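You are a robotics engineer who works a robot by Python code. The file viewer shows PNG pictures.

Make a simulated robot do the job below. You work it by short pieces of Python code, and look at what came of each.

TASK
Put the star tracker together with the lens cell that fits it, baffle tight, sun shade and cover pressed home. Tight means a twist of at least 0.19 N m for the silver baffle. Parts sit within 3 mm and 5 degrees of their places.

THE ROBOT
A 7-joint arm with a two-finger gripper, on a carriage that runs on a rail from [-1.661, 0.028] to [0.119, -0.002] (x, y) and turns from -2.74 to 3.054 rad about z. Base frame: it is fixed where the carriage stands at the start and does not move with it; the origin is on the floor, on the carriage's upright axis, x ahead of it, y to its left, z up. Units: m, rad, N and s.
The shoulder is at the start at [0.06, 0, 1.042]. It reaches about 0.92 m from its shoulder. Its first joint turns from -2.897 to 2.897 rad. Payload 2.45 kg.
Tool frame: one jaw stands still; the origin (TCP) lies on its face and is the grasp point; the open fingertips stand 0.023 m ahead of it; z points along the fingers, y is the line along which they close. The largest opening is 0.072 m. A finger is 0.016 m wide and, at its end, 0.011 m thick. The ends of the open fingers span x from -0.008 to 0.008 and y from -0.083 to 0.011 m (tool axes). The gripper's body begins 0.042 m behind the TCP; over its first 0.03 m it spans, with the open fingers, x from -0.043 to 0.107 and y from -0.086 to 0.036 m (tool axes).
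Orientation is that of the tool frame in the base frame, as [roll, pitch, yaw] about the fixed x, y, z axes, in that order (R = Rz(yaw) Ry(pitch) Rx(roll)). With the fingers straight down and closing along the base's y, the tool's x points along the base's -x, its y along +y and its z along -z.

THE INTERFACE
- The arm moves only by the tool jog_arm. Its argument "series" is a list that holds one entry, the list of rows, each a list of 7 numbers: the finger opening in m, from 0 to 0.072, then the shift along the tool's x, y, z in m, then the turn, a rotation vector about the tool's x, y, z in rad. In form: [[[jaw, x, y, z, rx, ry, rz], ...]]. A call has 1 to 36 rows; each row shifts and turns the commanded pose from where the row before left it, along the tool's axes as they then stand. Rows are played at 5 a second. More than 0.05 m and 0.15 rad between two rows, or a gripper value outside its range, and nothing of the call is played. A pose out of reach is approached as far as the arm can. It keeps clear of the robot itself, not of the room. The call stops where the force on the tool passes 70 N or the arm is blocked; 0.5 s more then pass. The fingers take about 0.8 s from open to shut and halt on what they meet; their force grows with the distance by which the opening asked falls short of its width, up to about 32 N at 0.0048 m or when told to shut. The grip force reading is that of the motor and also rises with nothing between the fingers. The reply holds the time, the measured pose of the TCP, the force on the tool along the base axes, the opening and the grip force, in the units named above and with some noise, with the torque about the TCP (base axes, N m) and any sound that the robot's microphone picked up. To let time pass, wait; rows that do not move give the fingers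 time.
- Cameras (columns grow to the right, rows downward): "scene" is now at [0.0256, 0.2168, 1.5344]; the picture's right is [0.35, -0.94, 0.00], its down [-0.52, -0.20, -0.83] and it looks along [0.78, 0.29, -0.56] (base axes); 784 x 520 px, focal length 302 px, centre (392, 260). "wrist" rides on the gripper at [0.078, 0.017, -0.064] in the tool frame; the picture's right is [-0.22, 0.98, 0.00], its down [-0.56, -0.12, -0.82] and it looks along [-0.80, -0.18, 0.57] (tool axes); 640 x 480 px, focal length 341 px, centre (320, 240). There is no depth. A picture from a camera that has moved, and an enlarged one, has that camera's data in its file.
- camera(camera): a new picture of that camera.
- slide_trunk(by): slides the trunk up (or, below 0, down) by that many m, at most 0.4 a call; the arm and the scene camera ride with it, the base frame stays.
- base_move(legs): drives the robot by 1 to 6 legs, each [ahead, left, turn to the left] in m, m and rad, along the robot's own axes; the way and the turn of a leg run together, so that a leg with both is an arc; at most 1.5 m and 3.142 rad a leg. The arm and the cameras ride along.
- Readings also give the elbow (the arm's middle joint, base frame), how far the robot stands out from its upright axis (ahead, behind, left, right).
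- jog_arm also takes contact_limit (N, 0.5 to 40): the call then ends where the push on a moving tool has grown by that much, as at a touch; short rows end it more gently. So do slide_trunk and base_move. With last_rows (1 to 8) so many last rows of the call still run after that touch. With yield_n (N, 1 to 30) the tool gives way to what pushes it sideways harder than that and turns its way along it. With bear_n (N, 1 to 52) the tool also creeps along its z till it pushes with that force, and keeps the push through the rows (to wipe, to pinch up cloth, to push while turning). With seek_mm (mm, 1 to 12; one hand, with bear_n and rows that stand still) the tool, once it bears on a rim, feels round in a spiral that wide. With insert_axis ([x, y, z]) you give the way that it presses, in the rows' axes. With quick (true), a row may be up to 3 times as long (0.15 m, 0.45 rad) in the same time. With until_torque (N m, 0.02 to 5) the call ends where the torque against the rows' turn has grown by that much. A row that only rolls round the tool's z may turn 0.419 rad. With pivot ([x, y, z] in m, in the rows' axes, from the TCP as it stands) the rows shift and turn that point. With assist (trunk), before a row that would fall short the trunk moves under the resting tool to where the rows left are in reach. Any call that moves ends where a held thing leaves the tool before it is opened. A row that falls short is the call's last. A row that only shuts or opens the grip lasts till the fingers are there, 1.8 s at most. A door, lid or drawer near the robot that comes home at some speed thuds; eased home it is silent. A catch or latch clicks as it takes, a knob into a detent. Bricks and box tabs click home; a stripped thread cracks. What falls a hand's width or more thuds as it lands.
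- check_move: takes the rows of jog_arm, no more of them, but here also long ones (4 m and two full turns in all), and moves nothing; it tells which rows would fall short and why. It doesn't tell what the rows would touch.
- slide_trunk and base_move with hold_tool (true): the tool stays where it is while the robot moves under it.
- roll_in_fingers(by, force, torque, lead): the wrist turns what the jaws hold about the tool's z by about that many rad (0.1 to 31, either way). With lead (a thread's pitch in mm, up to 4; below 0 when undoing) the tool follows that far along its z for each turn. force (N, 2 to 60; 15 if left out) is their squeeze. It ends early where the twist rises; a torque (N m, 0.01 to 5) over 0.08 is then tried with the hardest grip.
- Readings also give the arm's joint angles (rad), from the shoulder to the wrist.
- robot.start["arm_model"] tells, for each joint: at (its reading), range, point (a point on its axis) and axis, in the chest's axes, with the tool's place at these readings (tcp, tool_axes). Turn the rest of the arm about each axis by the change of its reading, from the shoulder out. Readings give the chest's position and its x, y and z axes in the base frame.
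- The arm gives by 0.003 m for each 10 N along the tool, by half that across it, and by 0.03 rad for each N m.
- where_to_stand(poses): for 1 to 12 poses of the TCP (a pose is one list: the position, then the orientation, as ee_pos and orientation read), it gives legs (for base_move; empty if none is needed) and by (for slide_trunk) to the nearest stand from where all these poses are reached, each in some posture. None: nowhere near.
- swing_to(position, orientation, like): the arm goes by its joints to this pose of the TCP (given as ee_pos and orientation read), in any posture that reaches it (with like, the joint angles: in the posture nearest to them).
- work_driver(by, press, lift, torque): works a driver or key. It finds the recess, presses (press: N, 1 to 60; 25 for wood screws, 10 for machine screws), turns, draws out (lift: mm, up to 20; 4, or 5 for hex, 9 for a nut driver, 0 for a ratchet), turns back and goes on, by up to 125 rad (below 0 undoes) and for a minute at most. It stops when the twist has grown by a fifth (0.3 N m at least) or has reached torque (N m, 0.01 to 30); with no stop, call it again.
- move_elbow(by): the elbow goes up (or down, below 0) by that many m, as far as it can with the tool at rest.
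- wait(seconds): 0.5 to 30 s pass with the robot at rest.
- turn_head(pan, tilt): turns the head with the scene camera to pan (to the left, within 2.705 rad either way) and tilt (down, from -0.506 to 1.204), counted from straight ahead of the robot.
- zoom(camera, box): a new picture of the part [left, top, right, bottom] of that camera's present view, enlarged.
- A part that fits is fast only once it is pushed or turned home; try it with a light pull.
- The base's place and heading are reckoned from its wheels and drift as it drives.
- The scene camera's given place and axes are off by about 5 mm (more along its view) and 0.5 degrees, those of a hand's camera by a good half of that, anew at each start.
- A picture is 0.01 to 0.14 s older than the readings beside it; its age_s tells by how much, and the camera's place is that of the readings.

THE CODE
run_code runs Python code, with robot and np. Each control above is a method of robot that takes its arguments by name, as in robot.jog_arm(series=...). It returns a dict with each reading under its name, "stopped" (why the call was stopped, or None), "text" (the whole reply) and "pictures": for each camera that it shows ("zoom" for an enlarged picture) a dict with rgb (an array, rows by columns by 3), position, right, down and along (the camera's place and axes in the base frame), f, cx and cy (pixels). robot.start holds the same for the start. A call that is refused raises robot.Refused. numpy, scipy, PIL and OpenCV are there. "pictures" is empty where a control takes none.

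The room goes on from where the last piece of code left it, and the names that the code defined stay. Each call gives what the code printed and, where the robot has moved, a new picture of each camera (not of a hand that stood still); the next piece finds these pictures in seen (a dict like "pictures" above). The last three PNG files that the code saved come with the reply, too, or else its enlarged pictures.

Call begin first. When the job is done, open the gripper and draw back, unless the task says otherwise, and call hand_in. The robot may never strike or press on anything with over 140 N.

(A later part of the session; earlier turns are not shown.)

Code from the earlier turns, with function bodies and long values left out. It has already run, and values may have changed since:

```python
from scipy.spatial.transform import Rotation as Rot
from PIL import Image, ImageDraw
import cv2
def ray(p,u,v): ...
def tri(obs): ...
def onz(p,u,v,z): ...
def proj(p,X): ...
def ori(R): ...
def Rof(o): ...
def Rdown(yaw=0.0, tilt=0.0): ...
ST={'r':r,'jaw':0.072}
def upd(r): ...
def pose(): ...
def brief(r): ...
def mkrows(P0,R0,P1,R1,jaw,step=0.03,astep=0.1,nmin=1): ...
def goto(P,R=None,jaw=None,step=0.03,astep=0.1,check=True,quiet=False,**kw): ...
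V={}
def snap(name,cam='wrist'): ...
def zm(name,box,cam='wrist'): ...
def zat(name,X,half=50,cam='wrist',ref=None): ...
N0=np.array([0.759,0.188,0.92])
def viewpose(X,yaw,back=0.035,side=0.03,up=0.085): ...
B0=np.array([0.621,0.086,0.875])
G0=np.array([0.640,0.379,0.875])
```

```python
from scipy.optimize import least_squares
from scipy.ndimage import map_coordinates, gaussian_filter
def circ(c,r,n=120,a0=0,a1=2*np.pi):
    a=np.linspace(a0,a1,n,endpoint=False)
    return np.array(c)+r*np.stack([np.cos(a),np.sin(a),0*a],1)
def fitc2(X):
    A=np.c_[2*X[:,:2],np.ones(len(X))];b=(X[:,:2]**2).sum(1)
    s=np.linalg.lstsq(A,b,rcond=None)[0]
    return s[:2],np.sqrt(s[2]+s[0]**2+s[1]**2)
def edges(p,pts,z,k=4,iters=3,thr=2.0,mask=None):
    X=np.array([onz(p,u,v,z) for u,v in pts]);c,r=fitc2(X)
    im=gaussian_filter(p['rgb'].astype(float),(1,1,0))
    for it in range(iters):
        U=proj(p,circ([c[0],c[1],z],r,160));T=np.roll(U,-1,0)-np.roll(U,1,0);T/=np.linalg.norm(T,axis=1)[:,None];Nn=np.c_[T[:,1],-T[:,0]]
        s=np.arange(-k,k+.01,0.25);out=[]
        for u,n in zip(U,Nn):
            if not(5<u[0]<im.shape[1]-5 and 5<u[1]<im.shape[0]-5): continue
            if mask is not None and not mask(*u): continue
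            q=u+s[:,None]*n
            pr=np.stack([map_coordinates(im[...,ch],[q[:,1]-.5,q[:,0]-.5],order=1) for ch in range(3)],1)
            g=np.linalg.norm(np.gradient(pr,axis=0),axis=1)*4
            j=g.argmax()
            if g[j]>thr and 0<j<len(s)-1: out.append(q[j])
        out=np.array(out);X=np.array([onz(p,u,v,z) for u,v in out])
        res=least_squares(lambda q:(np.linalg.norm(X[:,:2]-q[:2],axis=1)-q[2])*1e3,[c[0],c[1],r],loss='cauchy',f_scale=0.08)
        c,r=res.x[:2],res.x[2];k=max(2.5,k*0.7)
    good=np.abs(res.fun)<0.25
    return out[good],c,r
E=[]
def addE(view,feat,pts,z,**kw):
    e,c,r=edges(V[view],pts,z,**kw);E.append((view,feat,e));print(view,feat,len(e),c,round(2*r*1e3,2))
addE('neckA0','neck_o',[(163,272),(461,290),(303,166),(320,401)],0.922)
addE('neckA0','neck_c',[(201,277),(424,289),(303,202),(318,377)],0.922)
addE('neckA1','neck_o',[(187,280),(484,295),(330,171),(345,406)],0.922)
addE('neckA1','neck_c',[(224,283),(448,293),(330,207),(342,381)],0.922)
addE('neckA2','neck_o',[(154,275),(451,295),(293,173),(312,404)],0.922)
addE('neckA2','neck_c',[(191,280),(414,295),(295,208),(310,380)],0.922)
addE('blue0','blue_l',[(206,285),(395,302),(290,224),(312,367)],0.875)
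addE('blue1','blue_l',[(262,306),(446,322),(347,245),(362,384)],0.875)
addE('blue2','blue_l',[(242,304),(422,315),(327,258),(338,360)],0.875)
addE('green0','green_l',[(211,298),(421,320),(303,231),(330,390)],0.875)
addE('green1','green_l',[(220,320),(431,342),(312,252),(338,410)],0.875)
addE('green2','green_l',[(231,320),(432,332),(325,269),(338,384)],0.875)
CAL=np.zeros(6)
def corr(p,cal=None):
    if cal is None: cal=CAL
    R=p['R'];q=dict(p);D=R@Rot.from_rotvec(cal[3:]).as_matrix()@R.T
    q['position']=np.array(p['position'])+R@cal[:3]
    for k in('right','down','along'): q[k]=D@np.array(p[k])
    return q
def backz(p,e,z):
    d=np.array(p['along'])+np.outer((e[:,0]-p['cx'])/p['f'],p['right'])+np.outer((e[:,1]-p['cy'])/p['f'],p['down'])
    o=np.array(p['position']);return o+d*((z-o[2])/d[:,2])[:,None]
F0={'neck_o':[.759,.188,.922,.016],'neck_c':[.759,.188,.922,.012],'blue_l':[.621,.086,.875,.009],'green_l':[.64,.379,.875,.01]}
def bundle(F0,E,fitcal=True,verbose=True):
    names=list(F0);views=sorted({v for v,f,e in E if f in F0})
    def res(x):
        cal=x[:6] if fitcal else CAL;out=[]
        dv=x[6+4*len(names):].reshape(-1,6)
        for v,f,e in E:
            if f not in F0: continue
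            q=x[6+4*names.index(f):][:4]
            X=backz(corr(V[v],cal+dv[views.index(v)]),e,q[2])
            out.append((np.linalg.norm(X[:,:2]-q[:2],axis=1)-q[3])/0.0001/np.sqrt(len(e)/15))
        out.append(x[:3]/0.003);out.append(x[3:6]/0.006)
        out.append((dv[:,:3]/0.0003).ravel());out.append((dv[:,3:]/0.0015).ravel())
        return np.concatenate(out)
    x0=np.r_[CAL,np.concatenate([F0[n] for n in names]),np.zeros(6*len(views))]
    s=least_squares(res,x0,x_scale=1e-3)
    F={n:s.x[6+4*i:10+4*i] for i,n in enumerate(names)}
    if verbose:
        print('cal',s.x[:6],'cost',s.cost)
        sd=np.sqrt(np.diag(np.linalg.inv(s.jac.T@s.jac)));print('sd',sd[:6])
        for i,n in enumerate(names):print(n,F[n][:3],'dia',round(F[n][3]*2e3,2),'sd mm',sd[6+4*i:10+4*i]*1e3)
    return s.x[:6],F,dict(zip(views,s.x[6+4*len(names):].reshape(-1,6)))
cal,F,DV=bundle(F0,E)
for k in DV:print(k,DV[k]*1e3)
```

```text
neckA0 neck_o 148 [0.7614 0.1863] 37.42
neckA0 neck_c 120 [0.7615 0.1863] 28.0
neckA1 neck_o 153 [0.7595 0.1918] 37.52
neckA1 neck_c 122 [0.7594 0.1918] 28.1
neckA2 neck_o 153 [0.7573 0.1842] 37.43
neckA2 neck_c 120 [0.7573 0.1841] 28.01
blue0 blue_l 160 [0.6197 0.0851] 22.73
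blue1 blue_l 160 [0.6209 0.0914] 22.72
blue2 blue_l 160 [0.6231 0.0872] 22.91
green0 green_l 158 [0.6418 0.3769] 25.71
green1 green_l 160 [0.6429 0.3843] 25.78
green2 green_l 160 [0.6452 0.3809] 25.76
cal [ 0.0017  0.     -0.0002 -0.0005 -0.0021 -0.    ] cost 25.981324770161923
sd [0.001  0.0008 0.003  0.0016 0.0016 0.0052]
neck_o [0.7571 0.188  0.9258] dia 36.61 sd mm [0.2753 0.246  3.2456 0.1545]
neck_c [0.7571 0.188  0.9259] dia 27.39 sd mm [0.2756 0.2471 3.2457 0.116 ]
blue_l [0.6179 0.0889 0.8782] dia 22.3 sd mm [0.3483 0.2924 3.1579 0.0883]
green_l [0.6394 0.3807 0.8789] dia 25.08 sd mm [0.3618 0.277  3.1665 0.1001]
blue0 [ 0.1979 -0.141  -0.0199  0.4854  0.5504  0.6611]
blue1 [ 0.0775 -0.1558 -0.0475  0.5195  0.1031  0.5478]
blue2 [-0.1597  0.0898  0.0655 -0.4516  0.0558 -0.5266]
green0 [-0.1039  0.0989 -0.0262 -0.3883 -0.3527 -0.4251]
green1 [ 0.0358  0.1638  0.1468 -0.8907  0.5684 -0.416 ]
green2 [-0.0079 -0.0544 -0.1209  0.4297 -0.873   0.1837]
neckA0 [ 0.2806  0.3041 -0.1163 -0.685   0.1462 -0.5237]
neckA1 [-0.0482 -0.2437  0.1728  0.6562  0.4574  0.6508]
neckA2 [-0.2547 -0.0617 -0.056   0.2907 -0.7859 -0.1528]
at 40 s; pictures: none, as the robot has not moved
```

```python
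CAL=cal.copy()
def cv(v): return corr(V[v],CAL+DV.get(v,np.zeros(6)))
def sil(v,c,uv):
    o,d=ray(cv(v),*uv);dh=d[:2]/np.linalg.norm(d[:2]);w=np.array(c[:2])-o[:2]
    t=w@dh/np.linalg.norm(d[:2]);return round(abs(dh[0]*w[1]-dh[1]*w[0])*1e3,2),round((o+d*t)[2],4)
for v,f,pts in(('blue2','blue_l',[(251.5,150),(434.5,150),(203,245),(467,260)]),('green2','green_l',[(244.5,165),(444,165),(195,260),(476,280)])):
    print(v,[sil(v,F[f],p) for p in pts])
def heightat(v,c,r,uv):
    o,d=ray(cv(v),*uv);w=o[:2]-np.array(c[:2]);a=d[:2]@d[:2];b=2*w@d[:2];cc=w@w-r*r
    D=np.sqrt(b*b-4*a*cc);return [(o+d*t)[2] for t in((-b-D)/2/a,(-b+D)/2/a)]
print('blue head bottom',heightat('blue2',F['blue_l'],.0168,(333,148)),'foot',heightat('blue2',F['blue_l'],.0115,(338,56)))
print('green head bottom',heightat('green2',F['green_l'],.018,(325,161)),'foot',heightat('green2',F['green_l'],.013,(338,73)))
print('neck foot',heightat('neckA0',F['neck_o'],.0183,(318,62)))
for v,pts in (('neckA0',[(213,280),(415,290),(318,364),(240,331),(385,342)]),('neckA1',[(236,283),(438,293),(340,368)]),('neckA2',[(204,280),(404,295),(312,366)])):
    for dz in (0.001,0.0015):
        X=np.array([onz(cv(v),*p,F['neck_c'][2]-dz) for p in pts]);print(v,dz,np.linalg.norm(X[:,:2]-F['neck_c'][:2],axis=1)*2e3)
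def draw(v,circles,name,pts=()):
    im=Image.fromarray(V[v]['rgb'].copy());d=ImageDraw.Draw(im)
    for c,r in circles:
        for u in proj(cv(v),circ(c,r,90)): d.ellipse([u[0]-.7,u[1]-.7,u[0]+.7,u[1]+.7],fill=(255,0,255))
    im.save(name)
```

```text
blue2 [(np.float64(12.12), np.float64(0.8539)), (np.float64(12.2), np.float64(0.8513)), (np.float64(16.7), np.float64(0.8708)), (np.float64(16.67), np.float64(0.8701))]
green2 [(np.float64(13.3), np.float64(0.854)), (np.float64(13.56), np.float64(0.8509)), (np.float64(17.92), np.float64(0.8712)), (np.float64(18.05), np.float64(0.8709))]
blue head bottom [np.float64(0.8661028236366439), np.float64(0.8370507648335401)] foot [np.float64(0.8456275659823195), np.float64(0.823332306876734)]
green head bottom [np.float64(0.8667132631216748), np.float64(0.8353975898433337)] foot [np.float64(0.846963480816598), np.float64(0.8215325027281442)]
neck foot [np.float64(0.9054112773938052), np.float64(0.8488193578254416)]
neckA0 0.001 [24.5338 25.1336 24.75   24.2167 23.9512]
neckA0 0.0015 [24.6944 25.0924 25.6767 24.9022 24.5357]
neckA1 0.001 [24.8283 25.0869 24.6384]
neckA1 0.0015 [24.9442 25.0503 25.5711]
neckA2 0.001 [24.558  24.8964 24.2998]
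neckA2 0.0015 [24.6789 24.8394 25.2492]
at 40 s; pictures: none, as the robot has not moved
```

```python
goto([0.56,0.42,1.0],Rdown(0.5))
BF0=np.array([0.607,0.585,0.90])
for i,(yaw,back,up) in enumerate(((0.4,0.05,0.085),(1.7,0.05,0.085),(1.0,0.09,0.03))):
    P,R=viewpose(BF0,yaw,back=back,up=up,side=0.045)
    goto(P,R)
    upd(robot.wait(seconds=0.5))
    zat(f'baf{i}',BF0-[0,0,0.015],85)
```

```text
t=40.8 P=[0.559  0.4205 1.0005] z=[-0.0035 -0.006  -1.    ] y=[-0.48    0.8773 -0.0036] F=[-0.4, -0.6, -0.1] T=[-0.01, 0.01, -0.01] w=0.0719 g=0.1 stopped=None joints allow a turn about the tool's z of: [4.887, -3.491]
t=42.9 P=[0.5438 0.6068 0.9836] z=[ 0.002   0.0004 -1.    ] y=[-0.3826  0.9239 -0.0004] F=[-0.1, 0.2, 0.0] T=[-0.03, 0.0, 0.02] w=0.0719 g=0.1 stopped=None joints allow a turn about the tool's z of: [4.014, -3.316]
t=46.7 P=[0.5692 0.53   0.9848] z=[-0.0038  0.0015 -1.    ] y=[-0.9909 -0.1344  0.0036] F=[-0.9, -0.7, 0.1] T=[-0.02, 0.0, 0.02] w=0.0719 g=0.1 stopped=None joints allow a turn about the tool's z of: [5.585, -2.094]
t=49.1 P=[0.5216 0.5359 0.9307] z=[ 0.004   0.0034 -1.    ] y=[-0.8423  0.539  -0.0016] F=[0.5, 0.4, 0.9] T=[-0.02, 0.02, -0.02] w=0.0719 g=0.1 stopped=None joints allow a turn about the tool's z of: [4.887, -3.142]
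at 50 s; pictures: scene, wrist, 133_zoom.png, 138_zoom.png, 143_zoom.png
```

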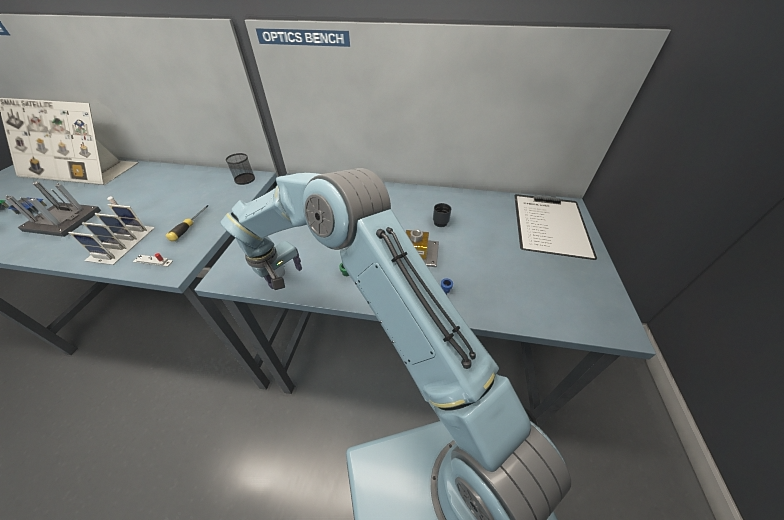

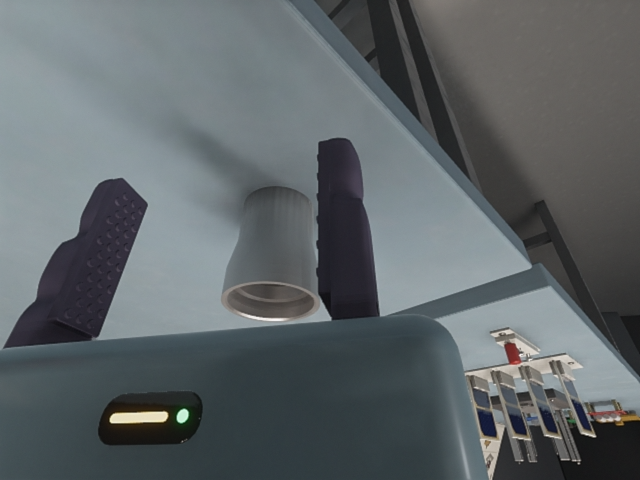

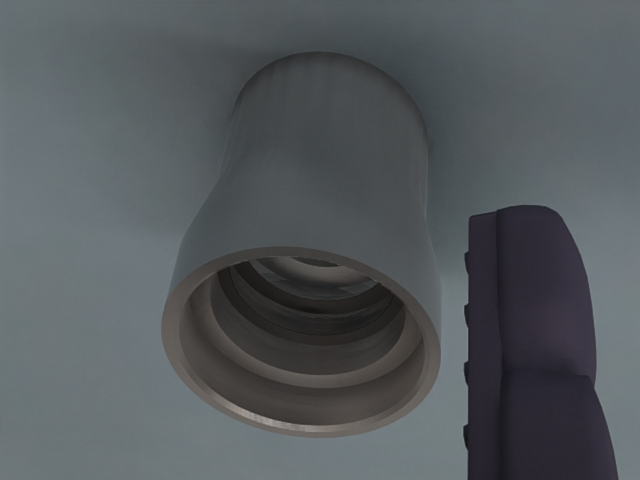

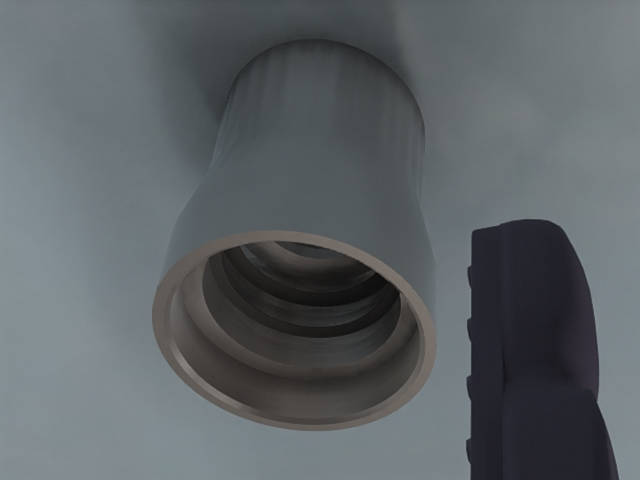

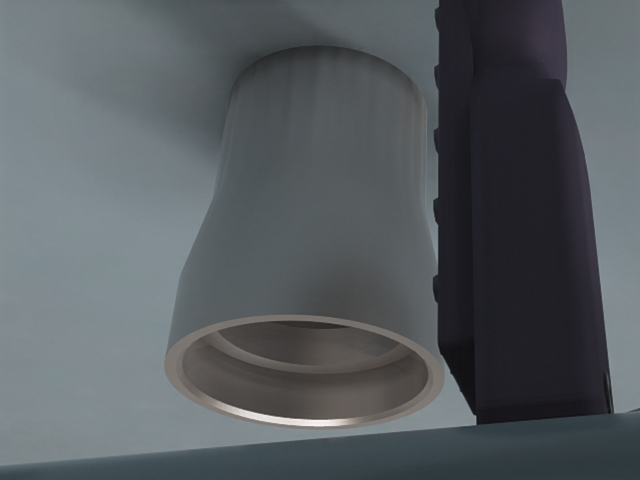

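```python
goto([0.52,0.50,1.0])
C0=np.array([0.645,0.283,0.86])
goto([0.60,0.30,1.0],Rdown(0.8))
for i,(yaw,back,up) in enumerate(((1.2,0.035,0.10),(-0.6,0.035,0.10),(0.0,0.10,0.04))):
    P,R=viewpose(C0,yaw,back=back,up=up,side=0.05)
    goto(P,R)
    upd(robot.wait(seconds=0.5))
    zat(f'cov{i}',C0,70)
```

```text
t=50.6 P=[0.5202 0.4987 1.0006] z=[ 0.0033  0.0062 -1.    ] y=[-0.8429  0.5381  0.0006] F=[0.4, -0.8, -0.5] T=[-0.01, 0.0, -0.01] w=0.0719 g=0.0 stopped=None joints allow a turn about the tool's z of: [5.061, -2.967]
t=52.6 P=[0.5994 0.2984 0.9978] z=[-0.0009 -0.0061 -1.    ] y=[-0.7192  0.6948 -0.0036] F=[0.5, 0.3, -0.5] T=[0.0, 0.02, -0.01] w=0.0719 g=0.0 stopped=None joints allow a turn about the tool's z of: [5.585, -3.142]
t=53.8 P=[0.5841 0.2706 0.962 ] z=[-0.0006  0.0002 -1.    ] y=[-0.9312  0.3646  0.0006] F=[-0.2, 1.3, -0.2] T=[0.0, 0.0, 0.02] w=0.0719 g=0.1 stopped=None joints allow a turn about the tool's z of: [5.934, -2.793]
t=58.2 P=[0.646  0.3444 0.9606] z=[-0.0009 -0.0013 -1.    ] y=[ 0.566   0.8244 -0.0016] F=[0.4, 0.6, -0.4] T=[-0.04, 0.01, 0.0] w=0.0719 g=0.1 stopped=None joints allow a turn about the tool's z of: [3.84, -4.363]
t=60.4 P=[0.545  0.3332 0.9011] z=[ 0.002   0.0036 -1.    ] y=[-0.0036  1.      0.0036] F=[0.2, -0.2, -0.2] T=[0.02, 0.03, -0.03] w=0.0719 g=0.0 stopped=None joints allow a turn about the tool's z of: [4.538, -4.189]
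at 61 s; pictures: scene, wrist, 153_zoom.png, 158_zoom.png, 163_zoom.png
```

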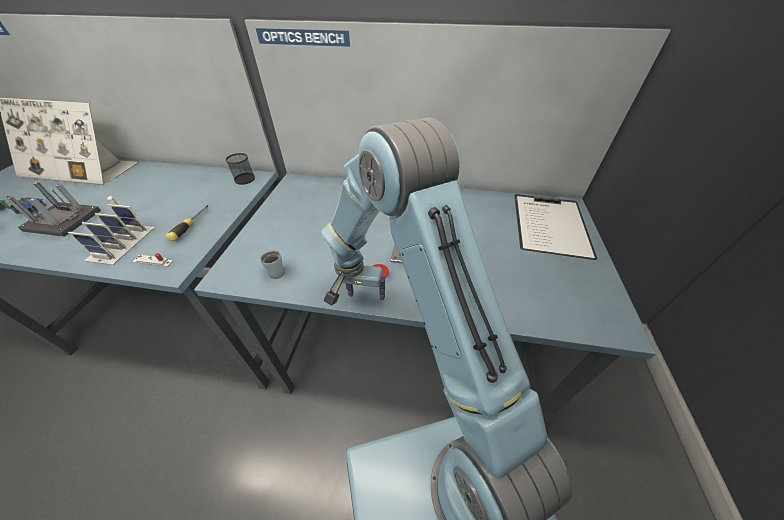

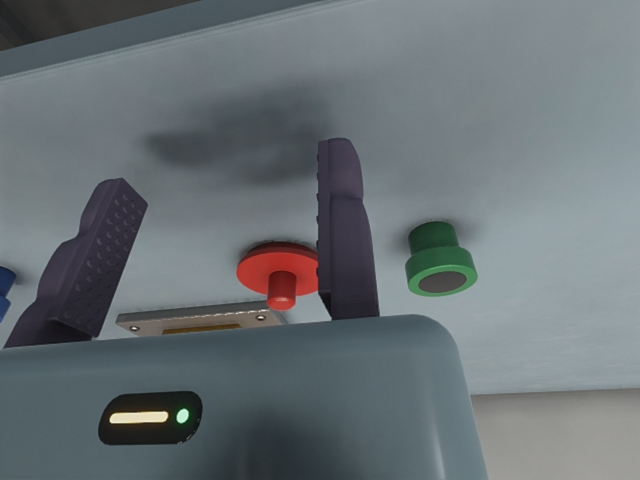

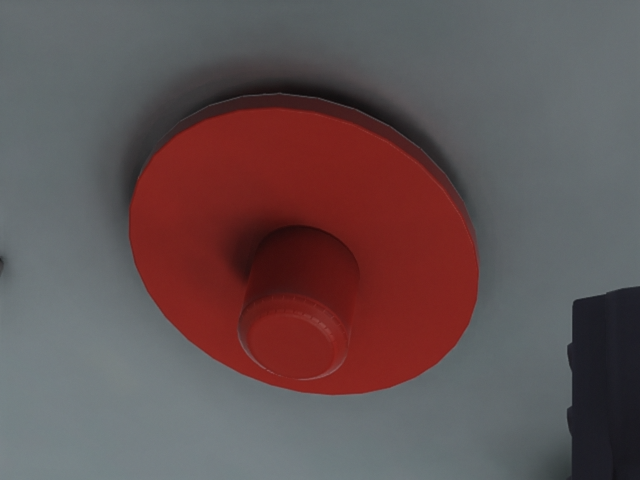

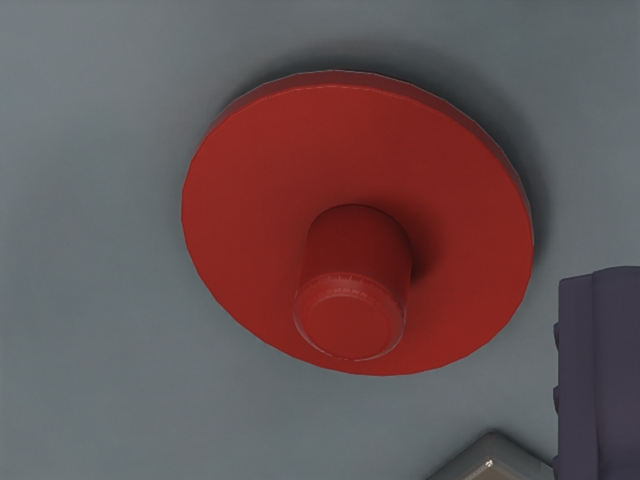

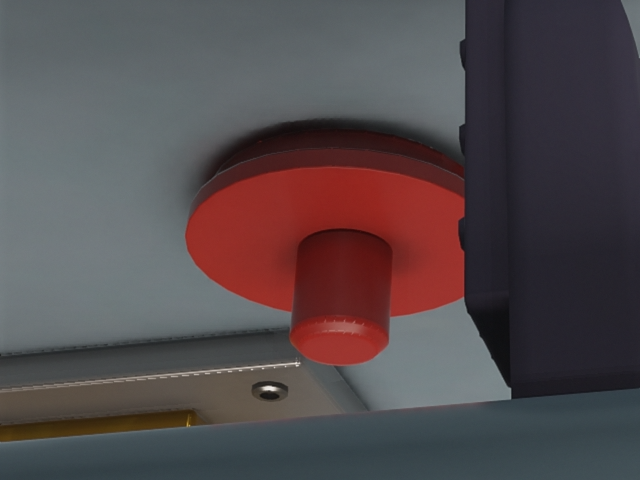

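```python
goto([0.555,0.24,0.90],Rdown(0))
goto([0.555,0.24,0.880],Rdown(0))
r=goto([0.555,0.24,0.862],Rdown(0),step=0.001,contact_limit=2)
r=upd(robot.wait(seconds=0.5));brief(r)
snap('touch')
goto([0.555,0.24,0.92],Rdown(0))
```

```text
t=62.1 P=[0.5554 0.2414 0.8982] z=[ 0.001   0.0036 -1.    ] y=[-0.0016  1.      0.0036] F=[-0.2, 1.4, -1.0] T=[-0.01, 0.03, -0.02] w=0.0719 g=0.2 stopped=None joints allow a turn about the tool's z of: [4.887, -4.189]
t=62.7 P=[0.5555 0.2375 0.8796] z=[ 0.001  -0.0056 -1.    ] y=[-0.0016  1.     -0.0056] F=[0.6, 0.8, -0.4] T=[-0.01, 0.01, -0.02] w=0.0719 g=0.1 stopped=None joints allow a turn about the tool's z of: [4.887, -4.189]
t=64.8 P=[0.5534 0.2388 0.8737] z=[ 0.002  -0.0036 -1.    ] y=[ 0.0066  1.     -0.0036] F=[-0.1, 0.3, -0.1] T=[0.04, 0.03, -0.01] w=0.0719 g=0.0 stopped=stopped in row 8: the force on the tool changed by as much as was asked; the commanded pose now lies on the row's line, as far along as the tool got joints allow a turn about the tool's z of: [4.887, -4.189] | stopped in row 8: the force on the tool changed by as much as was asked; the commanded pose now lies on the row's line, as far along as the tool got
t=65.3 P=[0.5534 0.2388 0.8737] z=[ 0.002  -0.0036 -1.    ] y=[ 0.0066  1.     -0.0036] F=[-0.3, 0.1, 0.6] T=[0.0, 0.01, 0.01] w=0.0719 g=0.1 stopped=None mean force: [-0.47, 0.42, 0.29]
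t=66.2 P=[0.5554 0.2397 0.9209] z=[-0.      0.0026 -1.    ] y=[-0.0036  1.      0.0026] F=[0.5, 0.1, 0.0] T=[-0.02, -0.02, -0.01] w=0.0719 g=0.0 stopped=None joints allow a turn about the tool's z of: [4.887, -4.189]
at 66 s; pictures: scene, wrist
```

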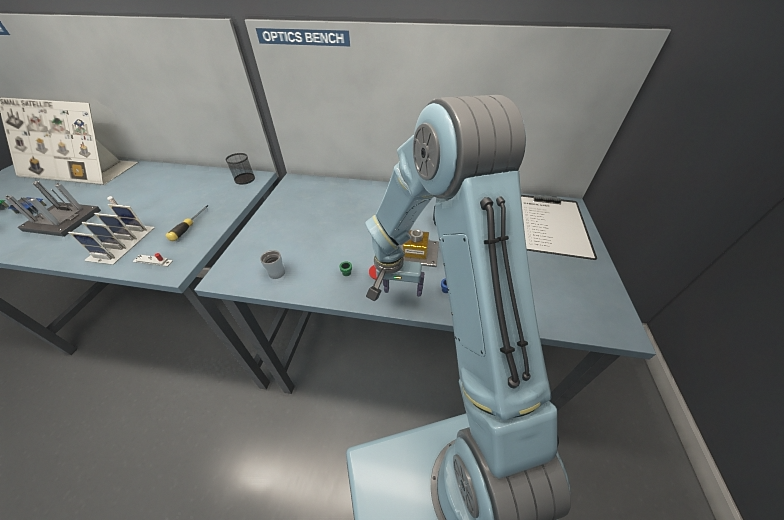

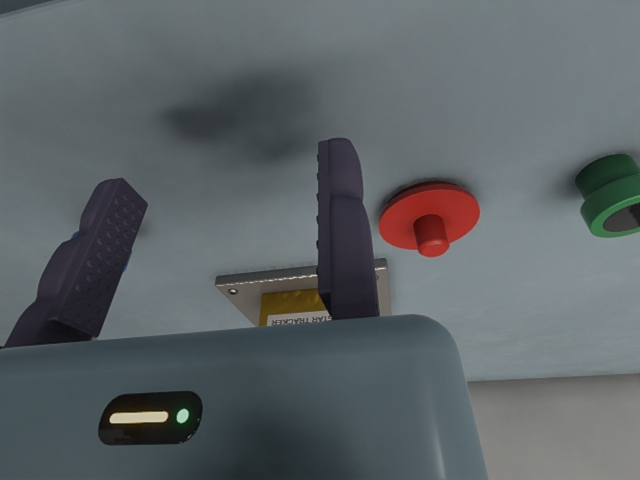

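```python
CMD={'P':np.array([0.555,0.24,0.92]),'R':Rdown(0)}
def go(P,R=None,jaw=None,step=0.03,astep=0.1,check=True,quiet=False,nmin=1,tail=0,**kw):
    P0,R0=CMD['P'],CMD['R']
    if R is None:R=R0
    if jaw is None: jaw=ST['jaw']
    ST['jaw']=jaw;P=np.array(P,float)
    rows=mkrows(P0,R0,P,R,jaw,step,astep,nmin)+[[float(jaw),0,0,0,0,0,0]]*tail
    for i in range(0,len(rows),36):
        if check:
            c=robot.check_move(series=[rows[i:i+36]])
            if not c['text'].startswith('every'):
                print('CHECK:',c['text'])
                if i>0: CMD['P'],CMD['R']=pose()
                raise RuntimeError('short')
        r=upd(robot.jog_arm(series=[rows[i:i+36]],**kw))
        if r['stopped']: break
    if r['stopped']:
        Pm,Rm=pose();d=P-P0
        t=np.clip((Pm-P0)@d/(d@d),-1,1) if d@d>1e-10 else 1
        CMD['P']=P0+t*d;CMD['R']=R0@Rot.from_rotvec(t*Rot.from_matrix(R0.T@R).as_rotvec()).as_matrix()
    else: CMD['P'],CMD['R']=P,R
    if not quiet: brief(r)
    return r
def brief(r):
    P=np.array(r['ee_pos']);R=Rof(r['orientation'])
    s=f"t={r['clock']} P={P} z={R[:2,2]} yaw={np.arctan2(-R[0,1],R[1,1]):.3f} F={r['contact_force']} T={r['torque']} w={r['gripper_width']} g={r['grasp_force']}"
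    known=('clock','ee_pos','orientation','contact_force','torque:','gripper_width','grasp_force','joint angles','elbow','trunk travel','robot x','stands out','chest','head pan','joints allow')
    ex=[l for l in r['text'].split('\n') if not l.startswith(known)]
    print(s,' | '.join(ex))
def rest(s=0.5):
    r=upd(robot.wait(seconds=s));brief(r);return r
go([0.555,0.24,0.90]);go([0.555,0.24,0.880]);rest()
go([0.555,0.24,0.862],step=0.001,contact_limit=5);rest()
snap('touch')
go([0.555,0.24,0.92])
```

```text
t=67.0 P=[0.5572 0.2407 0.899 ] z=[-0.      0.0026] yaw=0.004 F=[0.5, -0.2, 0.5] T=[-0.03, -0.02, -0.01] w=0.0719 g=0.1 
t=67.7 P=[0.5578 0.2381 0.8815] z=[0.002  0.0026] yaw=0.004 F=[-0.9, 0.1, 0.4] T=[0.03, -0.02, -0.02] w=0.0719 g=0.2 
t=68.2 P=[0.5579 0.2382 0.8815] z=[0.002  0.0026] yaw=0.004 F=[0.1, -1.2, -0.2] T=[-0.01, -0.04, -0.02] w=0.0719 g=0.0 mean force: [0.14, 0.17, -0.15]
t=70.9 P=[0.5547 0.2412 0.8748] z=[0.001  0.0006] yaw=0.004 F=[0.7, 0.8, -0.6] T=[-0.03, 0.04, -0.01] w=0.0719 g=0.0 stopped in row 11: the force on the tool changed by as much as was asked; the commanded pose now lies on the row's line, as far along as the tool got
t=71.4 P=[0.5547 0.2411 0.8748] z=[0.001  0.0006] yaw=0.004 F=[0.5, -0.3, 0.0] T=[0.01, -0.02, 0.0] w=0.0719 g=0.1 mean force: [-0.09, 0.07, 0.11]
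t=72.3 P=[0.5564 0.2385 0.9178] z=[0.001  0.0006] yaw=0.004 F=[0.5, 0.5, -0.9] T=[0.03, 0.01, -0.01] w=0.0719 g=0.1
at 72 s; pictures: scene, wrist
```

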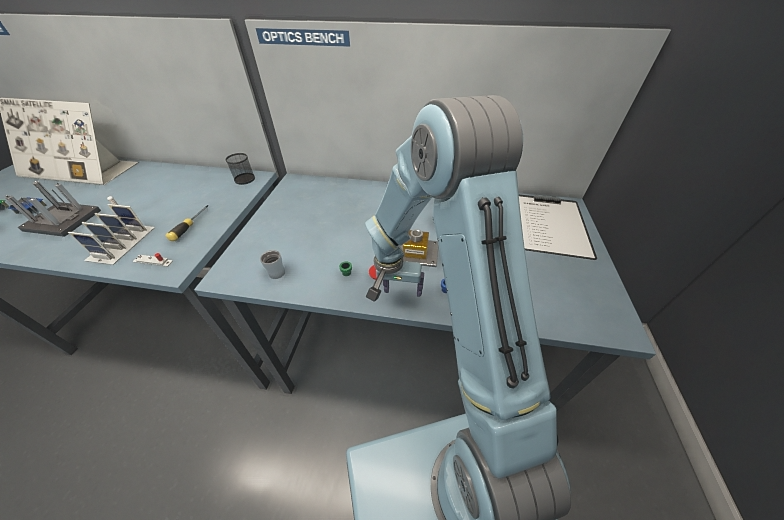

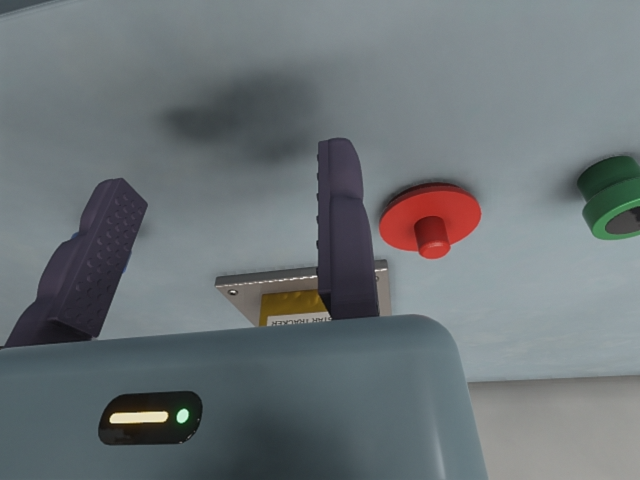

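```python
p=zm('finger',[280,120,400,210])
def toolproj(p,X,cal=None):
    q=corr(p,cal);return proj(q,p['P']+np.array(X)@p['R'].T)
for c in (np.zeros(6),CAL,CAL+[0,0,-0.003,0,0,0]):
    print(toolproj(V['finger'],[[0.008,0,0.023],[0.008,0.011,0.023],[0.008,0,0.01]],c))
addE('baf0','baf_o',[(162,325),(441,355),(285,246),(318,437)],0.914)
addE('baf1','baf_o',[(152,318),(437,345),(280,231),(312,430)],0.914)
addE('baf2','baf_o',[(164,362),(445,375),(290,314),(315,426)],0.914,k=3)
addE('cov0','cov_o',[(129,225),(479,272),(280,108),(335,394)],0.856)
addE('cov1','cov_o',[(181,210),(533,250),(330,86),(385,375)],0.856)
addE('cov2','cov_o',[(185,236),(330,166),(450,193),(260,305),(430,311)],0.856,mask=lambda u,v:u<455 and not(285<u<395 and v>250))
F0=dict(F);F0['baf_o']=[.605,.585,.914,.026];F0['cov_o']=[.643,.283,.856,.028]
cal,F,DV=bundle(F0,E)
```

```text
[[198.3788 133.6553]
 [378.9658 101.6078]
 [197.1561 285.8375]]
[[203.1055 150.215 ]
 [381.4164 118.8181]
 [202.4646 301.8113]]
[[203.2414 118.0621]
 [378.8018  86.5853]
 [202.6205 264.9338]]
baf0 baf_o 157 [0.6117 0.5842] 55.48
baf1 baf_o 160 [0.6096 0.5858] 55.57
baf2 baf_o 82 [0.6116 0.587 ] 53.42
cov0 cov_o 160 [0.6536 0.2879] 60.92
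cov1 cov_o 158 [0.6517 0.2838] 60.34
cov2 cov_o 100 [0.6564 0.2836] 60.6
cal [ 0.0004 -0.0014 -0.0008 -0.0011 -0.0067 -0.0031] cost 158.86575466156046
sd [0.0006 0.0006 0.003  0.0009 0.0009 0.0041]
neck_o [0.7571 0.188  0.9295] dia 36.0 sd mm [0.2723 0.24   3.0814 0.0897]
neck_c [0.7571 0.188  0.9296] dia 26.92 sd mm [0.2725 0.241  3.0815 0.0681]
blue_l [0.6178 0.0888 0.8814] dia 21.97 sd mm [0.3443 0.278  3.0502 0.0541]
green_l [0.6393 0.3806 0.8821] dia 24.71 sd mm [0.3589 0.2613 3.0574 0.061 ]
baf_o [0.6096 0.5842 0.9189] dia 54.06 sd mm [0.4136 0.3446 3.024  0.1161]
cov_o [0.6506 0.2854 0.862 ] dia 59.01 sd mm [0.3857 0.2745 3.0498 0.1178]
at 72 s; pictures: 188_zoom.png
```

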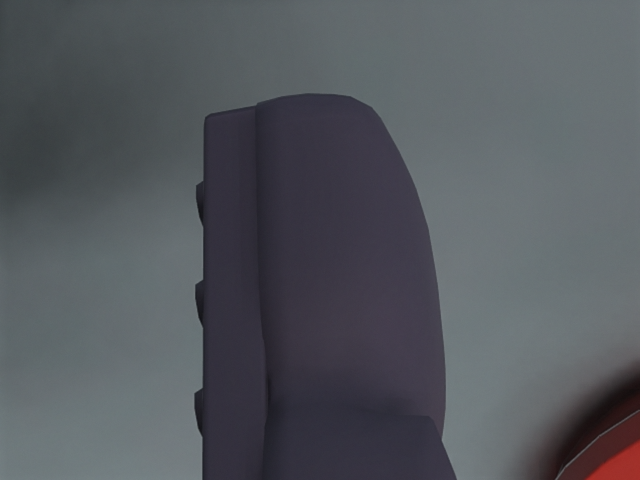

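```python
E=[e for e in E if e[0] not in('baf2','cov2')]
def edges2(v,pts,k=3,mask=None,thr=2.0):
    # free ellipse through >=5 points, refined on the gradient
    im=gaussian_filter(V[v]['rgb'].astype(float),(1,1,0));out=np.array(pts,np.float32)
    for it in range(3):
        (cx,cy),(a,b),th=cv2.fitEllipse(out.astype(np.float32));th=np.radians(th);t=np.linspace(0,2*np.pi,160,endpoint=False)
        U=np.c_[cx+a/2*np.cos(t)*np.cos(th)-b/2*np.sin(t)*np.sin(th),cy+a/2*np.cos(t)*np.sin(th)+b/2*np.sin(t)*np.cos(th)]
        T=np.roll(U,-1,0)-np.roll(U,1,0);T/=np.linalg.norm(T,axis=1)[:,None];Nn=np.c_[T[:,1],-T[:,0]]
        s=np.arange(-k,k+.01,0.25);o=[];ds=[]
        for u,n in zip(U,Nn):
            if not(5<u[0]<im.shape[1]-5 and 5<u[1]<im.shape[0]-5): continue
            if mask is not None and not mask(*u): continue
            q=u+s[:,None]*n
            pr=np.stack([map_coordinates(im[...,ch],[q[:,1]-.5,q[:,0]-.5],order=1) for ch in range(3)],1)
            g=np.linalg.norm(np.gradient(pr,axis=0),axis=1)*4;j=g.argmax()
            if g[j]>thr and 0<j<len(s)-1:o.append(q[j]);ds.append(s[j])
        out=np.array(o);ds=np.array(ds)
    return out[np.abs(ds)<1.2]
E.append(('baf2','baf_o',edges2('baf2',[(164,362),(445,375),(290,314),(315,426),(200,330),(400,337),(205,406),(405,413)])))
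E.append(('cov2','cov_o',edges2('cov2',[(185,236),(330,166),(450,190),(260,305),(430,311),(220,188),(205,273),(460,300)],mask=lambda u,v:u<455 and not(285<u<395 and v>250))))
def bundle(F0,E,fitcal=True,verbose=True):
    names=list(F0);views=sorted({v for v,f,e in E if f in F0})
    def res(x):
        cal=x[:6] if fitcal else CAL;out=[]
        dv=x[6+4*len(names):].reshape(-1,6)
        for v,f,e in E:
            if f not in F0: continue
            q=x[6+4*names.index(f):][:4]
            X=backz(corr(V[v],cal+dv[views.index(v)]),e,q[2])
            out.append((np.linalg.norm(X[:,:2]-q[:2],axis=1)-q[3])/0.0001/np.sqrt(len(e)/15))
        out.append(x[:3]/0.003);out.append(x[3:6]/0.006)
        out.append((toolproj(V['finger'],[0.008,0,0.023],cal)-[202,116])/6)
        out.append((dv[:,:3]/0.0003).ravel());out.append((dv[:,3:]/0.0012).ravel())
        return np.concatenate(out)
    x0=np.r_[CAL,np.concatenate([F0[n] for n in names]),np.zeros(6*len(views))]
    s=least_squares(res,x0,x_scale=1e-3)
    F={n:s.x[6+4*i:10+4*i] for i,n in enumerate(names)}
    if verbose:
        print('cal',s.x[:6],'cost',s.cost)
        sd=np.sqrt(np.diag(np.linalg.inv(s.jac.T@s.jac)));print('sd',sd[:6])
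        for i,n in enumerate(names):print(n,F[n][:3],'dia',round(F[n][3]*2e3,2),'sd mm',sd[6+4*i:10+4*i]*1e3)
    return s.x[:6],F,dict(zip(views,s.x[6+4*len(names):].reshape(-1,6)))
cal,F,DV=bundle(F0,E);CAL=cal.copy()
for v,f,e in E:
    X=backz(cv(v),e,F[f][2]);print(v,f,len(e),round(np.std(np.linalg.norm(X[:,:2]-F[f][:2],axis=1)-F[f][3])*1e3,3),DV[v]*1e3)
print('baffle profile',[sil('baf2',F['baf_o'],p) for p in [(231,98),(224,140),(214,195),(196,240),(182,272),(172,330),(426,105),(425,200),(436,262)]])
print('baf foot',heightat('baf2',F['baf_o'],.0235,(322,45)))
print('blue head bottom',heightat('blue2',F['blue_l'],.0166,(333,148)),'foot',heightat('blue2',F['blue_l'],.0115,(338,56)))
print('neck foot',heightat('neckA0',F['neck_o'],F['neck_o'][3],(318,62)))
print('knob',[sil('cov2',F['cov_o'],p) for p in [(296,265),(392,265),(290,335),(389,335)]],heightat('cov2',F['cov_o'],.009,(342,229)),heightat('cov2',F['cov_o'],.009,(340,316)))
print('cover flange bottom',heightat('cov2',F['cov_o'],F['cov_o'][3],(335,149)),'plug',heightat('cov2',F['cov_o'],.026,(335,129)))
```

```text
cal [ 0.0007 -0.0003 -0.0008 -0.     -0.0095  0.0031] cost 135.37298896906913
sd [0.0006 0.0004 0.0008 0.0008 0.0008 0.0035]
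neck_o [0.7571 0.1881 0.9295] dia 36.15 sd mm [0.2538 0.2272 0.6652 0.0826]
neck_c [0.7571 0.188  0.9295] dia 27.02 sd mm [0.254  0.2281 0.6659 0.0629]
blue_l [0.6179 0.0888 0.8814] dia 22.08 sd mm [0.3171 0.2595 0.6837 0.0502]
green_l [0.6393 0.3806 0.882 ] dia 24.83 sd mm [0.3305 0.246  0.6855 0.0563]
baf_o [0.6091 0.5839 0.9193] dia 54.44 sd mm [0.3813 0.3201 0.7173 0.1082]
cov_o [0.6506 0.2854 0.862 ] dia 59.26 sd mm [0.352  0.2624 0.6987 0.1086]
neckA0 neck_o 148 0.075 [ 0.3016  0.3421 -0.1071 -0.5634  0.741  -0.3813]
neckA0 neck_c 120 0.031 [ 0.3016  0.3421 -0.1071 -0.5634  0.741  -0.3813]
neckA1 neck_o 153 0.071 [-0.0485 -0.284   0.1917  0.5106  1.0118  0.4861]
neckA1 neck_c 122 0.038 [-0.0485 -0.284   0.1917  0.5106  1.0118  0.4861]
neckA2 neck_o 153 0.089 [-0.2705 -0.0858 -0.0841  0.2636  0.0915 -0.0666]
neckA2 neck_c 120 0.042 [-0.2705 -0.0858 -0.0841  0.2636  0.0915 -0.0666]
blue0 blue_l 160 0.052 [ 0.404  -0.2008  0.0297  0.4238  0.9819  0.7035]
blue1 blue_l 160 0.043 [ 0.2859 -0.165   0.0193  0.3283  0.7281  0.5327]
blue2 blue_l 160 0.051 [-0.4572  0.1334 -0.0519 -0.415   0.1108 -0.6756]
green0 green_l 158 0.053 [ 0.0811  0.0794  0.0168 -0.2206  0.4016 -0.0696]
green1 green_l 160 0.043 [ 0.239   0.2094  0.2309 -0.7094  1.1047 -0.1682]
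green2 green_l 160 0.048 [-0.3009 -0.0582 -0.2476  0.2409 -0.4223 -0.1259]
baf0 baf_o 157 0.055 [-0.2188 -0.105  -0.1405  0.3106  0.1127 -0.0048]
baf1 baf_o 160 0.058 [-0.8036 -0.1766 -0.0084  0.2565 -0.2112 -0.4661]
cov0 cov_o 160 0.06 [ 0.214   0.1254  0.5504 -1.1507  2.2622  0.025 ]
cov1 cov_o 158 0.08 [-0.0586 -0.0328 -0.3917  0.2677 -0.2271  0.0007]
baf2 baf_o 116 0.224 [ 0.8489 -0.1691  0.1461  0.6033 -7.7519  1.3401]
cov2 cov_o 101 0.088 [-0.1654  0.2132 -0.1577  0.0967  0.7506 -0.7986]
baffle profile [(np.float64(22.39), np.float64(0.8529)), (np.float64(22.5), np.float64(0.865)), (np.float64(22.81), np.float64(0.88)), (np.float64(25.01), np.float64(0.8918)), (np.float64(26.72), np.float64(0.8998)), (np.float64(26.76), np.float64(0.9128)), (np.float64(23.39), np.float64(0.8497)), (np.float64(23.35), np.float64(0.8769)), (np.float64(25.81), np.float64(0.893))]
baf foot [np.float64(0.8525301314680402), np.float64(0.8098849191200134)]
blue head bottom [np.float64(0.8693961106593502), np.float64(0.8410920779051693)] foot [np.float64(0.8495130211042722), np.float64(0.8275025058677249)]
neck foot [np.float64(0.9094874345604747), np.float64(0.8543345135563358)]
knob [(np.float64(9.03), np.float64(0.8656)), (np.float64(8.74), np.float64(0.8646)), (np.float64(8.97), np.float64(0.8796)), (np.float64(8.68), np.float64(0.8788))] [np.float64(0.8622950086893381), np.float64(0.8523296749915442)] [np.float64(0.879488682985752), np.float64(0.8711199649453502)]
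cover flange bottom [np.float64(0.8584406716999492), np.float64(0.8202444971692635)] plug [np.float64(0.8518951217055284), np.float64(0.8172416923619656)]
at 72 s; pictures: none, as the robot has not moved
```

```python
E=[e for e in E if e[0]!='baf2']
cal,F,DV=bundle(F,E);CAL=cal.copy()
for k in DV:print(k,DV[k]*1e3)
draw('baf2',[(F['baf_o'][:3],F['baf_o'][3]),([*F['baf_o'][:2],0.8495],.0232)],'a.png')
print('baffle profile',[sil('baf2',F['baf_o'],p) for p in [(231,98),(224,140),(214,195),(196,240),(182,272),(172,330),(426,105),(425,200),(436,262)]])
print('blue head bottom',heightat('blue2',F['blue_l'],.0166,(333,148)),'foot',heightat('blue2',F['blue_l'],.0115,(338,56)))
print('neck foot',heightat('neckA0',F['neck_o'],F['neck_o'][3],(318,62)))
for v,f,pts in(('blue2','blue_l',[(251.5,150),(434.5,150),(203,245),(467,260)]),('green2','green_l',[(244.5,165),(444,165),(195,260),(476,280)])):
    print(v,[sil(v,F[f],p) for p in pts])
```

```text
cal [ 0.0013 -0.0003 -0.0022 -0.0002 -0.0046 -0.0006] cost 49.19537846739268
sd [0.0006 0.0005 0.0009 0.0009 0.0009 0.0037]
neck_o [0.7571 0.1881 0.9292] dia 36.39 sd mm [0.2546 0.2276 0.6771 0.0928]
neck_c [0.7571 0.188  0.9292] dia 27.21 sd mm [0.2548 0.2286 0.6778 0.0704]
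blue_l [0.6179 0.0889 0.8813] dia 22.19 sd mm [0.318  0.2606 0.7011 0.0553]
green_l [0.6393 0.3807 0.882 ] dia 24.96 sd mm [0.3314 0.2471 0.7027 0.0622]
baf_o [0.6096 0.5838 0.9184] dia 55.03 sd mm [0.4043 0.3376 0.7636 0.1409]
cov_o [0.6507 0.2854 0.8621] dia 59.48 sd mm [0.3532 0.2654 0.7179 0.1198]
baf0 [ 0.1683 -0.0399 -0.0648  0.2994 -0.3407  0.2545]
baf1 [-0.082  -0.1526  0.0641  0.4413 -0.1942  0.2212]
blue0 [ 0.3149 -0.1704  0.0164  0.3551  0.6917  0.5743]
blue1 [ 0.157  -0.182  -0.0235  0.3749  0.318   0.4614]
blue2 [-0.2844  0.0946  0.0044 -0.3252 -0.0059 -0.4477]
cov0 [-0.0853  0.0204  0.5391 -0.9988  1.0478 -0.1369]
cov1 [-0.3778 -0.0642 -0.4011  0.2745 -1.4609 -0.2562]
cov2 [ 0.2879  0.1799 -0.1378  0.2112 -0.8365 -0.2357]
green0 [-0.0094  0.1117  0.0032 -0.294   0.0631 -0.2095]
green1 [ 0.1156  0.1947  0.2032 -0.693   0.7048 -0.2516]
green2 [-0.1306 -0.0939 -0.2065  0.3467 -0.6494  0.1026]
neckA0 [ 0.2942  0.3367 -0.1016 -0.5649  0.351  -0.3819]
neckA1 [-0.0438 -0.2883  0.1845  0.5057  0.5757  0.5005]
neckA2 [-0.2563 -0.0905 -0.0825  0.2592 -0.3474 -0.0449]
baffle profile [(np.float64(21.65), np.float64(0.851)), (np.float64(21.7), np.float64(0.8634)), (np.float64(21.93), np.float64(0.8785)), (np.float64(24.08), np.float64(0.8906)), (np.float64(25.76), np.float64(0.8987)), (np.float64(25.72), np.float64(0.9118)), (np.float64(24.56), np.float64(0.8477)), (np.float64(24.58), np.float64(0.8754)), (np.float64(27.1), np.float64(0.8917))]
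blue head bottom [np.float64(0.8691762600008782), np.float64(0.8406218573388089)] foot [np.float64(0.8490494790336179), np.float64(0.8268630470986686)]
neck foot [np.float64(0.9089320210914555), np.float64(0.8529422256964709)]
blue2 [(np.float64(12.03), np.float64(0.8572)), (np.float64(12.13), np.float64(0.8547)), (np.float64(16.6), np.float64(0.8739)), (np.float64(16.57), np.float64(0.8733))]
green2 [(np.float64(13.2), np.float64(0.8573)), (np.float64(13.48), np.float64(0.8542)), (np.float64(17.81), np.float64(0.8744)), (np.float64(17.95), np.float64(0.874))]
at 72 s; pictures: a.png
```

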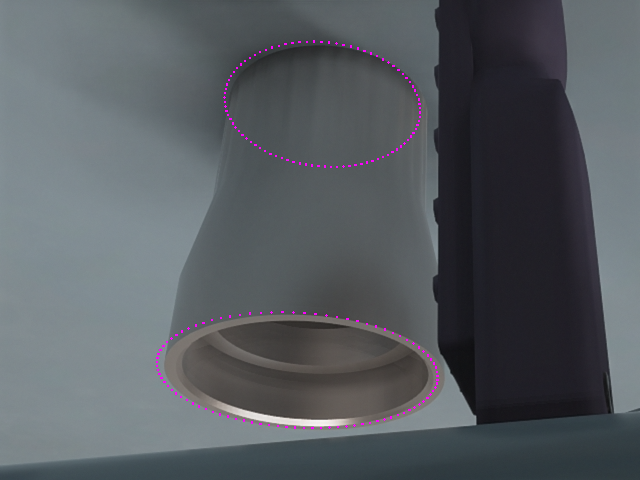

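```python
def nudge(dP,drv=(0,0,0),n=1,tail=0,**kw):
    # world-frame shift / turn of the commanded pose, without changing my record of the aim
    R=CMD['R'];row=[float(ST['jaw'])]+[float(x) for x in R.T@np.array(dP)/n]+[float(x) for x in R.T@np.array(drv)/n]
    return upd(robot.jog_arm(series=[[row]*n+[[float(ST['jaw']),0,0,0,0,0,0]]*tail],**kw))
def settle(tol=0.0005,atol=0.004,n=6,gain=0.7,verbose=True,mask=(1,1,1)):
    for i in range(n):
        P,R=pose();e=(CMD['P']-P)*np.array(mask);a=Rot.from_matrix(CMD['R']@R.T).as_rotvec()
        if verbose:print('  err mm',e*1e3,'mrad',a*1e3)
        if np.linalg.norm(e)<tol and np.linalg.norm(a)<atol:break
        nudge(e*gain,a*gain,tail=1)
    P,R=pose();print('settled',(CMD['P']-P)*1e3,Rot.from_matrix(CMD['R']@R.T).as_rotvec()*1e3)
YAW=0.3;Rg=Rdown(YAW)
Bc=F['blue_l'][:3].copy()
Pg=Bc+Rg[:,1]*(0.0166+0.003);Pg[2]=0.92
go([0.58,0.16,0.94],Rg);go(Pg,Rg,jaw=0.05,tail=2)
settle()
zat('blue3',Bc-[0,0,0.005],65)
draw('blue3',[(Bc,F['blue_l'][3]),(Bc,0.0166)],'a.png')
```

```text
t=73.4 P=[0.5804 0.1596 0.9393] z=[0.0036 0.0018] yaw=0.308 F=[0.2, 0.0, -0.3] T=[0.01, -0.01, 0.04] w=0.0719 g=0.1 
t=74.4 P=[0.6139 0.1075 0.9186] z=[0.0014 0.0021] yaw=0.308 F=[-0.3, -0.5, -0.7] T=[0.02, -0.03, 0.0] w=0.0501 g=0.1 mean force: [0.03, -0.1, -0.03]
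  err mm [-1.8166  0.109   1.4   ] mrad [-2.118   1.432  -7.5942]
  err mm [-0.7166 -0.191  -0.2   ] mrad [-0.4284 -7.4524  5.4164]
  err mm [-0.3166 -0.091   0.4   ] mrad [0.3467 4.2914 3.4105]
  err mm [ 0.8834 -0.291  -0.1   ] mrad [-0.8647  0.7769 -7.5929]
  err mm [ 0.7834 -0.191   0.    ] mrad [-0.8608  0.7812  2.407 ]
  err mm [-1.1166  2.309   0.8   ] mrad [-0.8608  0.7812  2.407 ]
settled [ 1.6834 -2.191   0.3   ] [0.639  3.3359 2.4097]
at 78 s; pictures: scene, wrist, a.png
```

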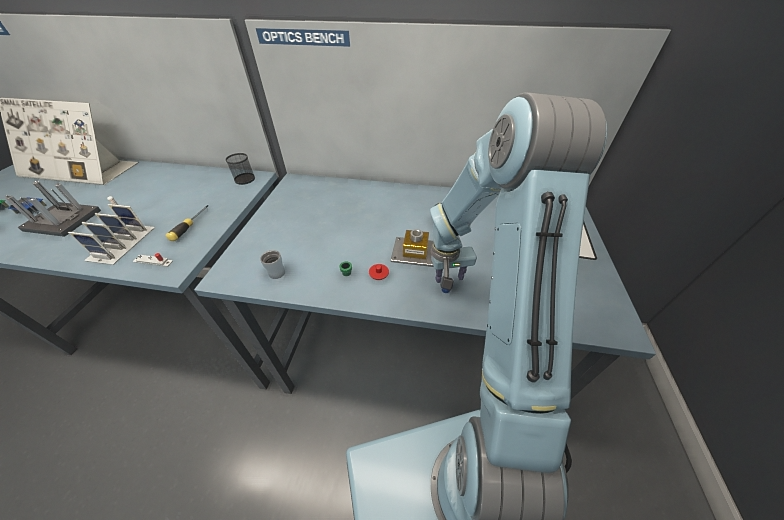

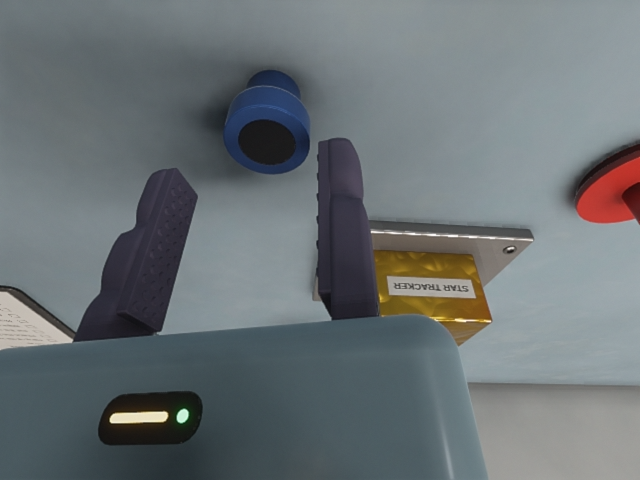

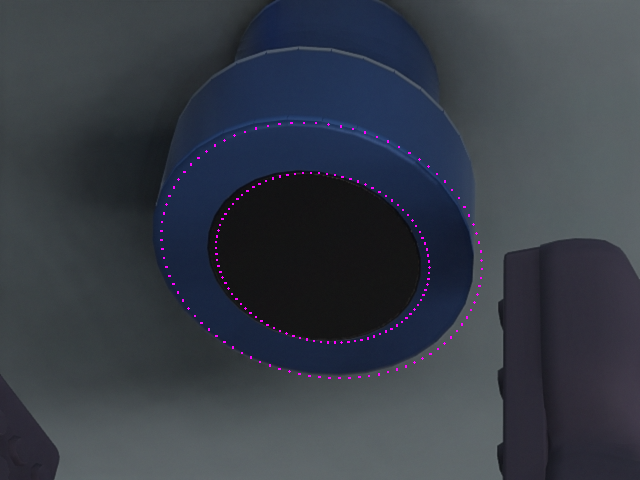

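```python
def meas(name,c,r,half=65,k=14,mask=None,show=True,zoff=0.0,thr=2.0):
    # find a level circle near c (radius r) in a fresh enlarged picture; gives its centre in base and tool frames
    zat(name,np.array(c)-[0,0,zoff],half);p=cv(name)
    im=gaussian_filter(p['rgb'].astype(float),(1.2,1.2,0))
    gy,gx=np.gradient(im,axis=(0,1));best=None
    def score(cc):
        U=proj(p,circ(cc,r,120));T=np.roll(U,-1,0)-np.roll(U,1,0);T/=np.linalg.norm(T,axis=1)[:,None]
        ok=(U[:,0]>2)&(U[:,0]<637)&(U[:,1]>2)&(U[:,1]<477)
        if mask is not None: ok&=np.array([mask(*u) for u in U])
        i=np.clip(np.round(U[:,1]-.5).astype(int),0,479);j=np.clip(np.round(U[:,0]-.5).astype(int),0,639)
        g=np.linalg.norm(gx[i,j]*T[:,1:2]-gy[i,j]*T[:,0:1],axis=1)
        return np.sum(np.minimum(g,6)*ok)
    cs=[np.array(c)+[dx,dy,0] for dx in np.arange(-.004,.0041,.0002) for dy in np.arange(-.004,.0041,.0002)]
    cb=max(cs,key=score)
    e,c2,r2=edges(p,proj(p,circ(cb,r,8)),c[2],k=4,mask=mask,thr=thr)
    cw=np.r_[c2,c[2]];ct=p['R'].T@(cw-p['P'])
    print(name,'centre',cw,'dia',round(r2*2e3,2),'n',len(e),'in tool mm',ct*1e3)
    if show: draw(name,[(cw,r2)],name+'.png')
    return cw,ct
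Pg=Bc+Rg[:,1]*(0.0166+0.003);Pg[2]=0.8945
go(Pg,step=0.01,tail=2)
cw,ct=meas('blue4',Bc,F['blue_l'][3])
```

```text
t=79.4 P=[0.6123 0.1092 0.8937] z=[0.0008 0.0009] yaw=0.298 F=[0.9, 0.5, 0.1] T=[-0.01, 0.03, 0.01] w=0.0501 g=0.1 mean force: [0.06, -0.27, -0.02]
blue4 centre [0.6181 0.0892 0.8813] dia 22.19 n 134 in tool mm [  0.3017 -20.8086  12.3535]
at 79 s; pictures: scene, wrist, blue4.png
```

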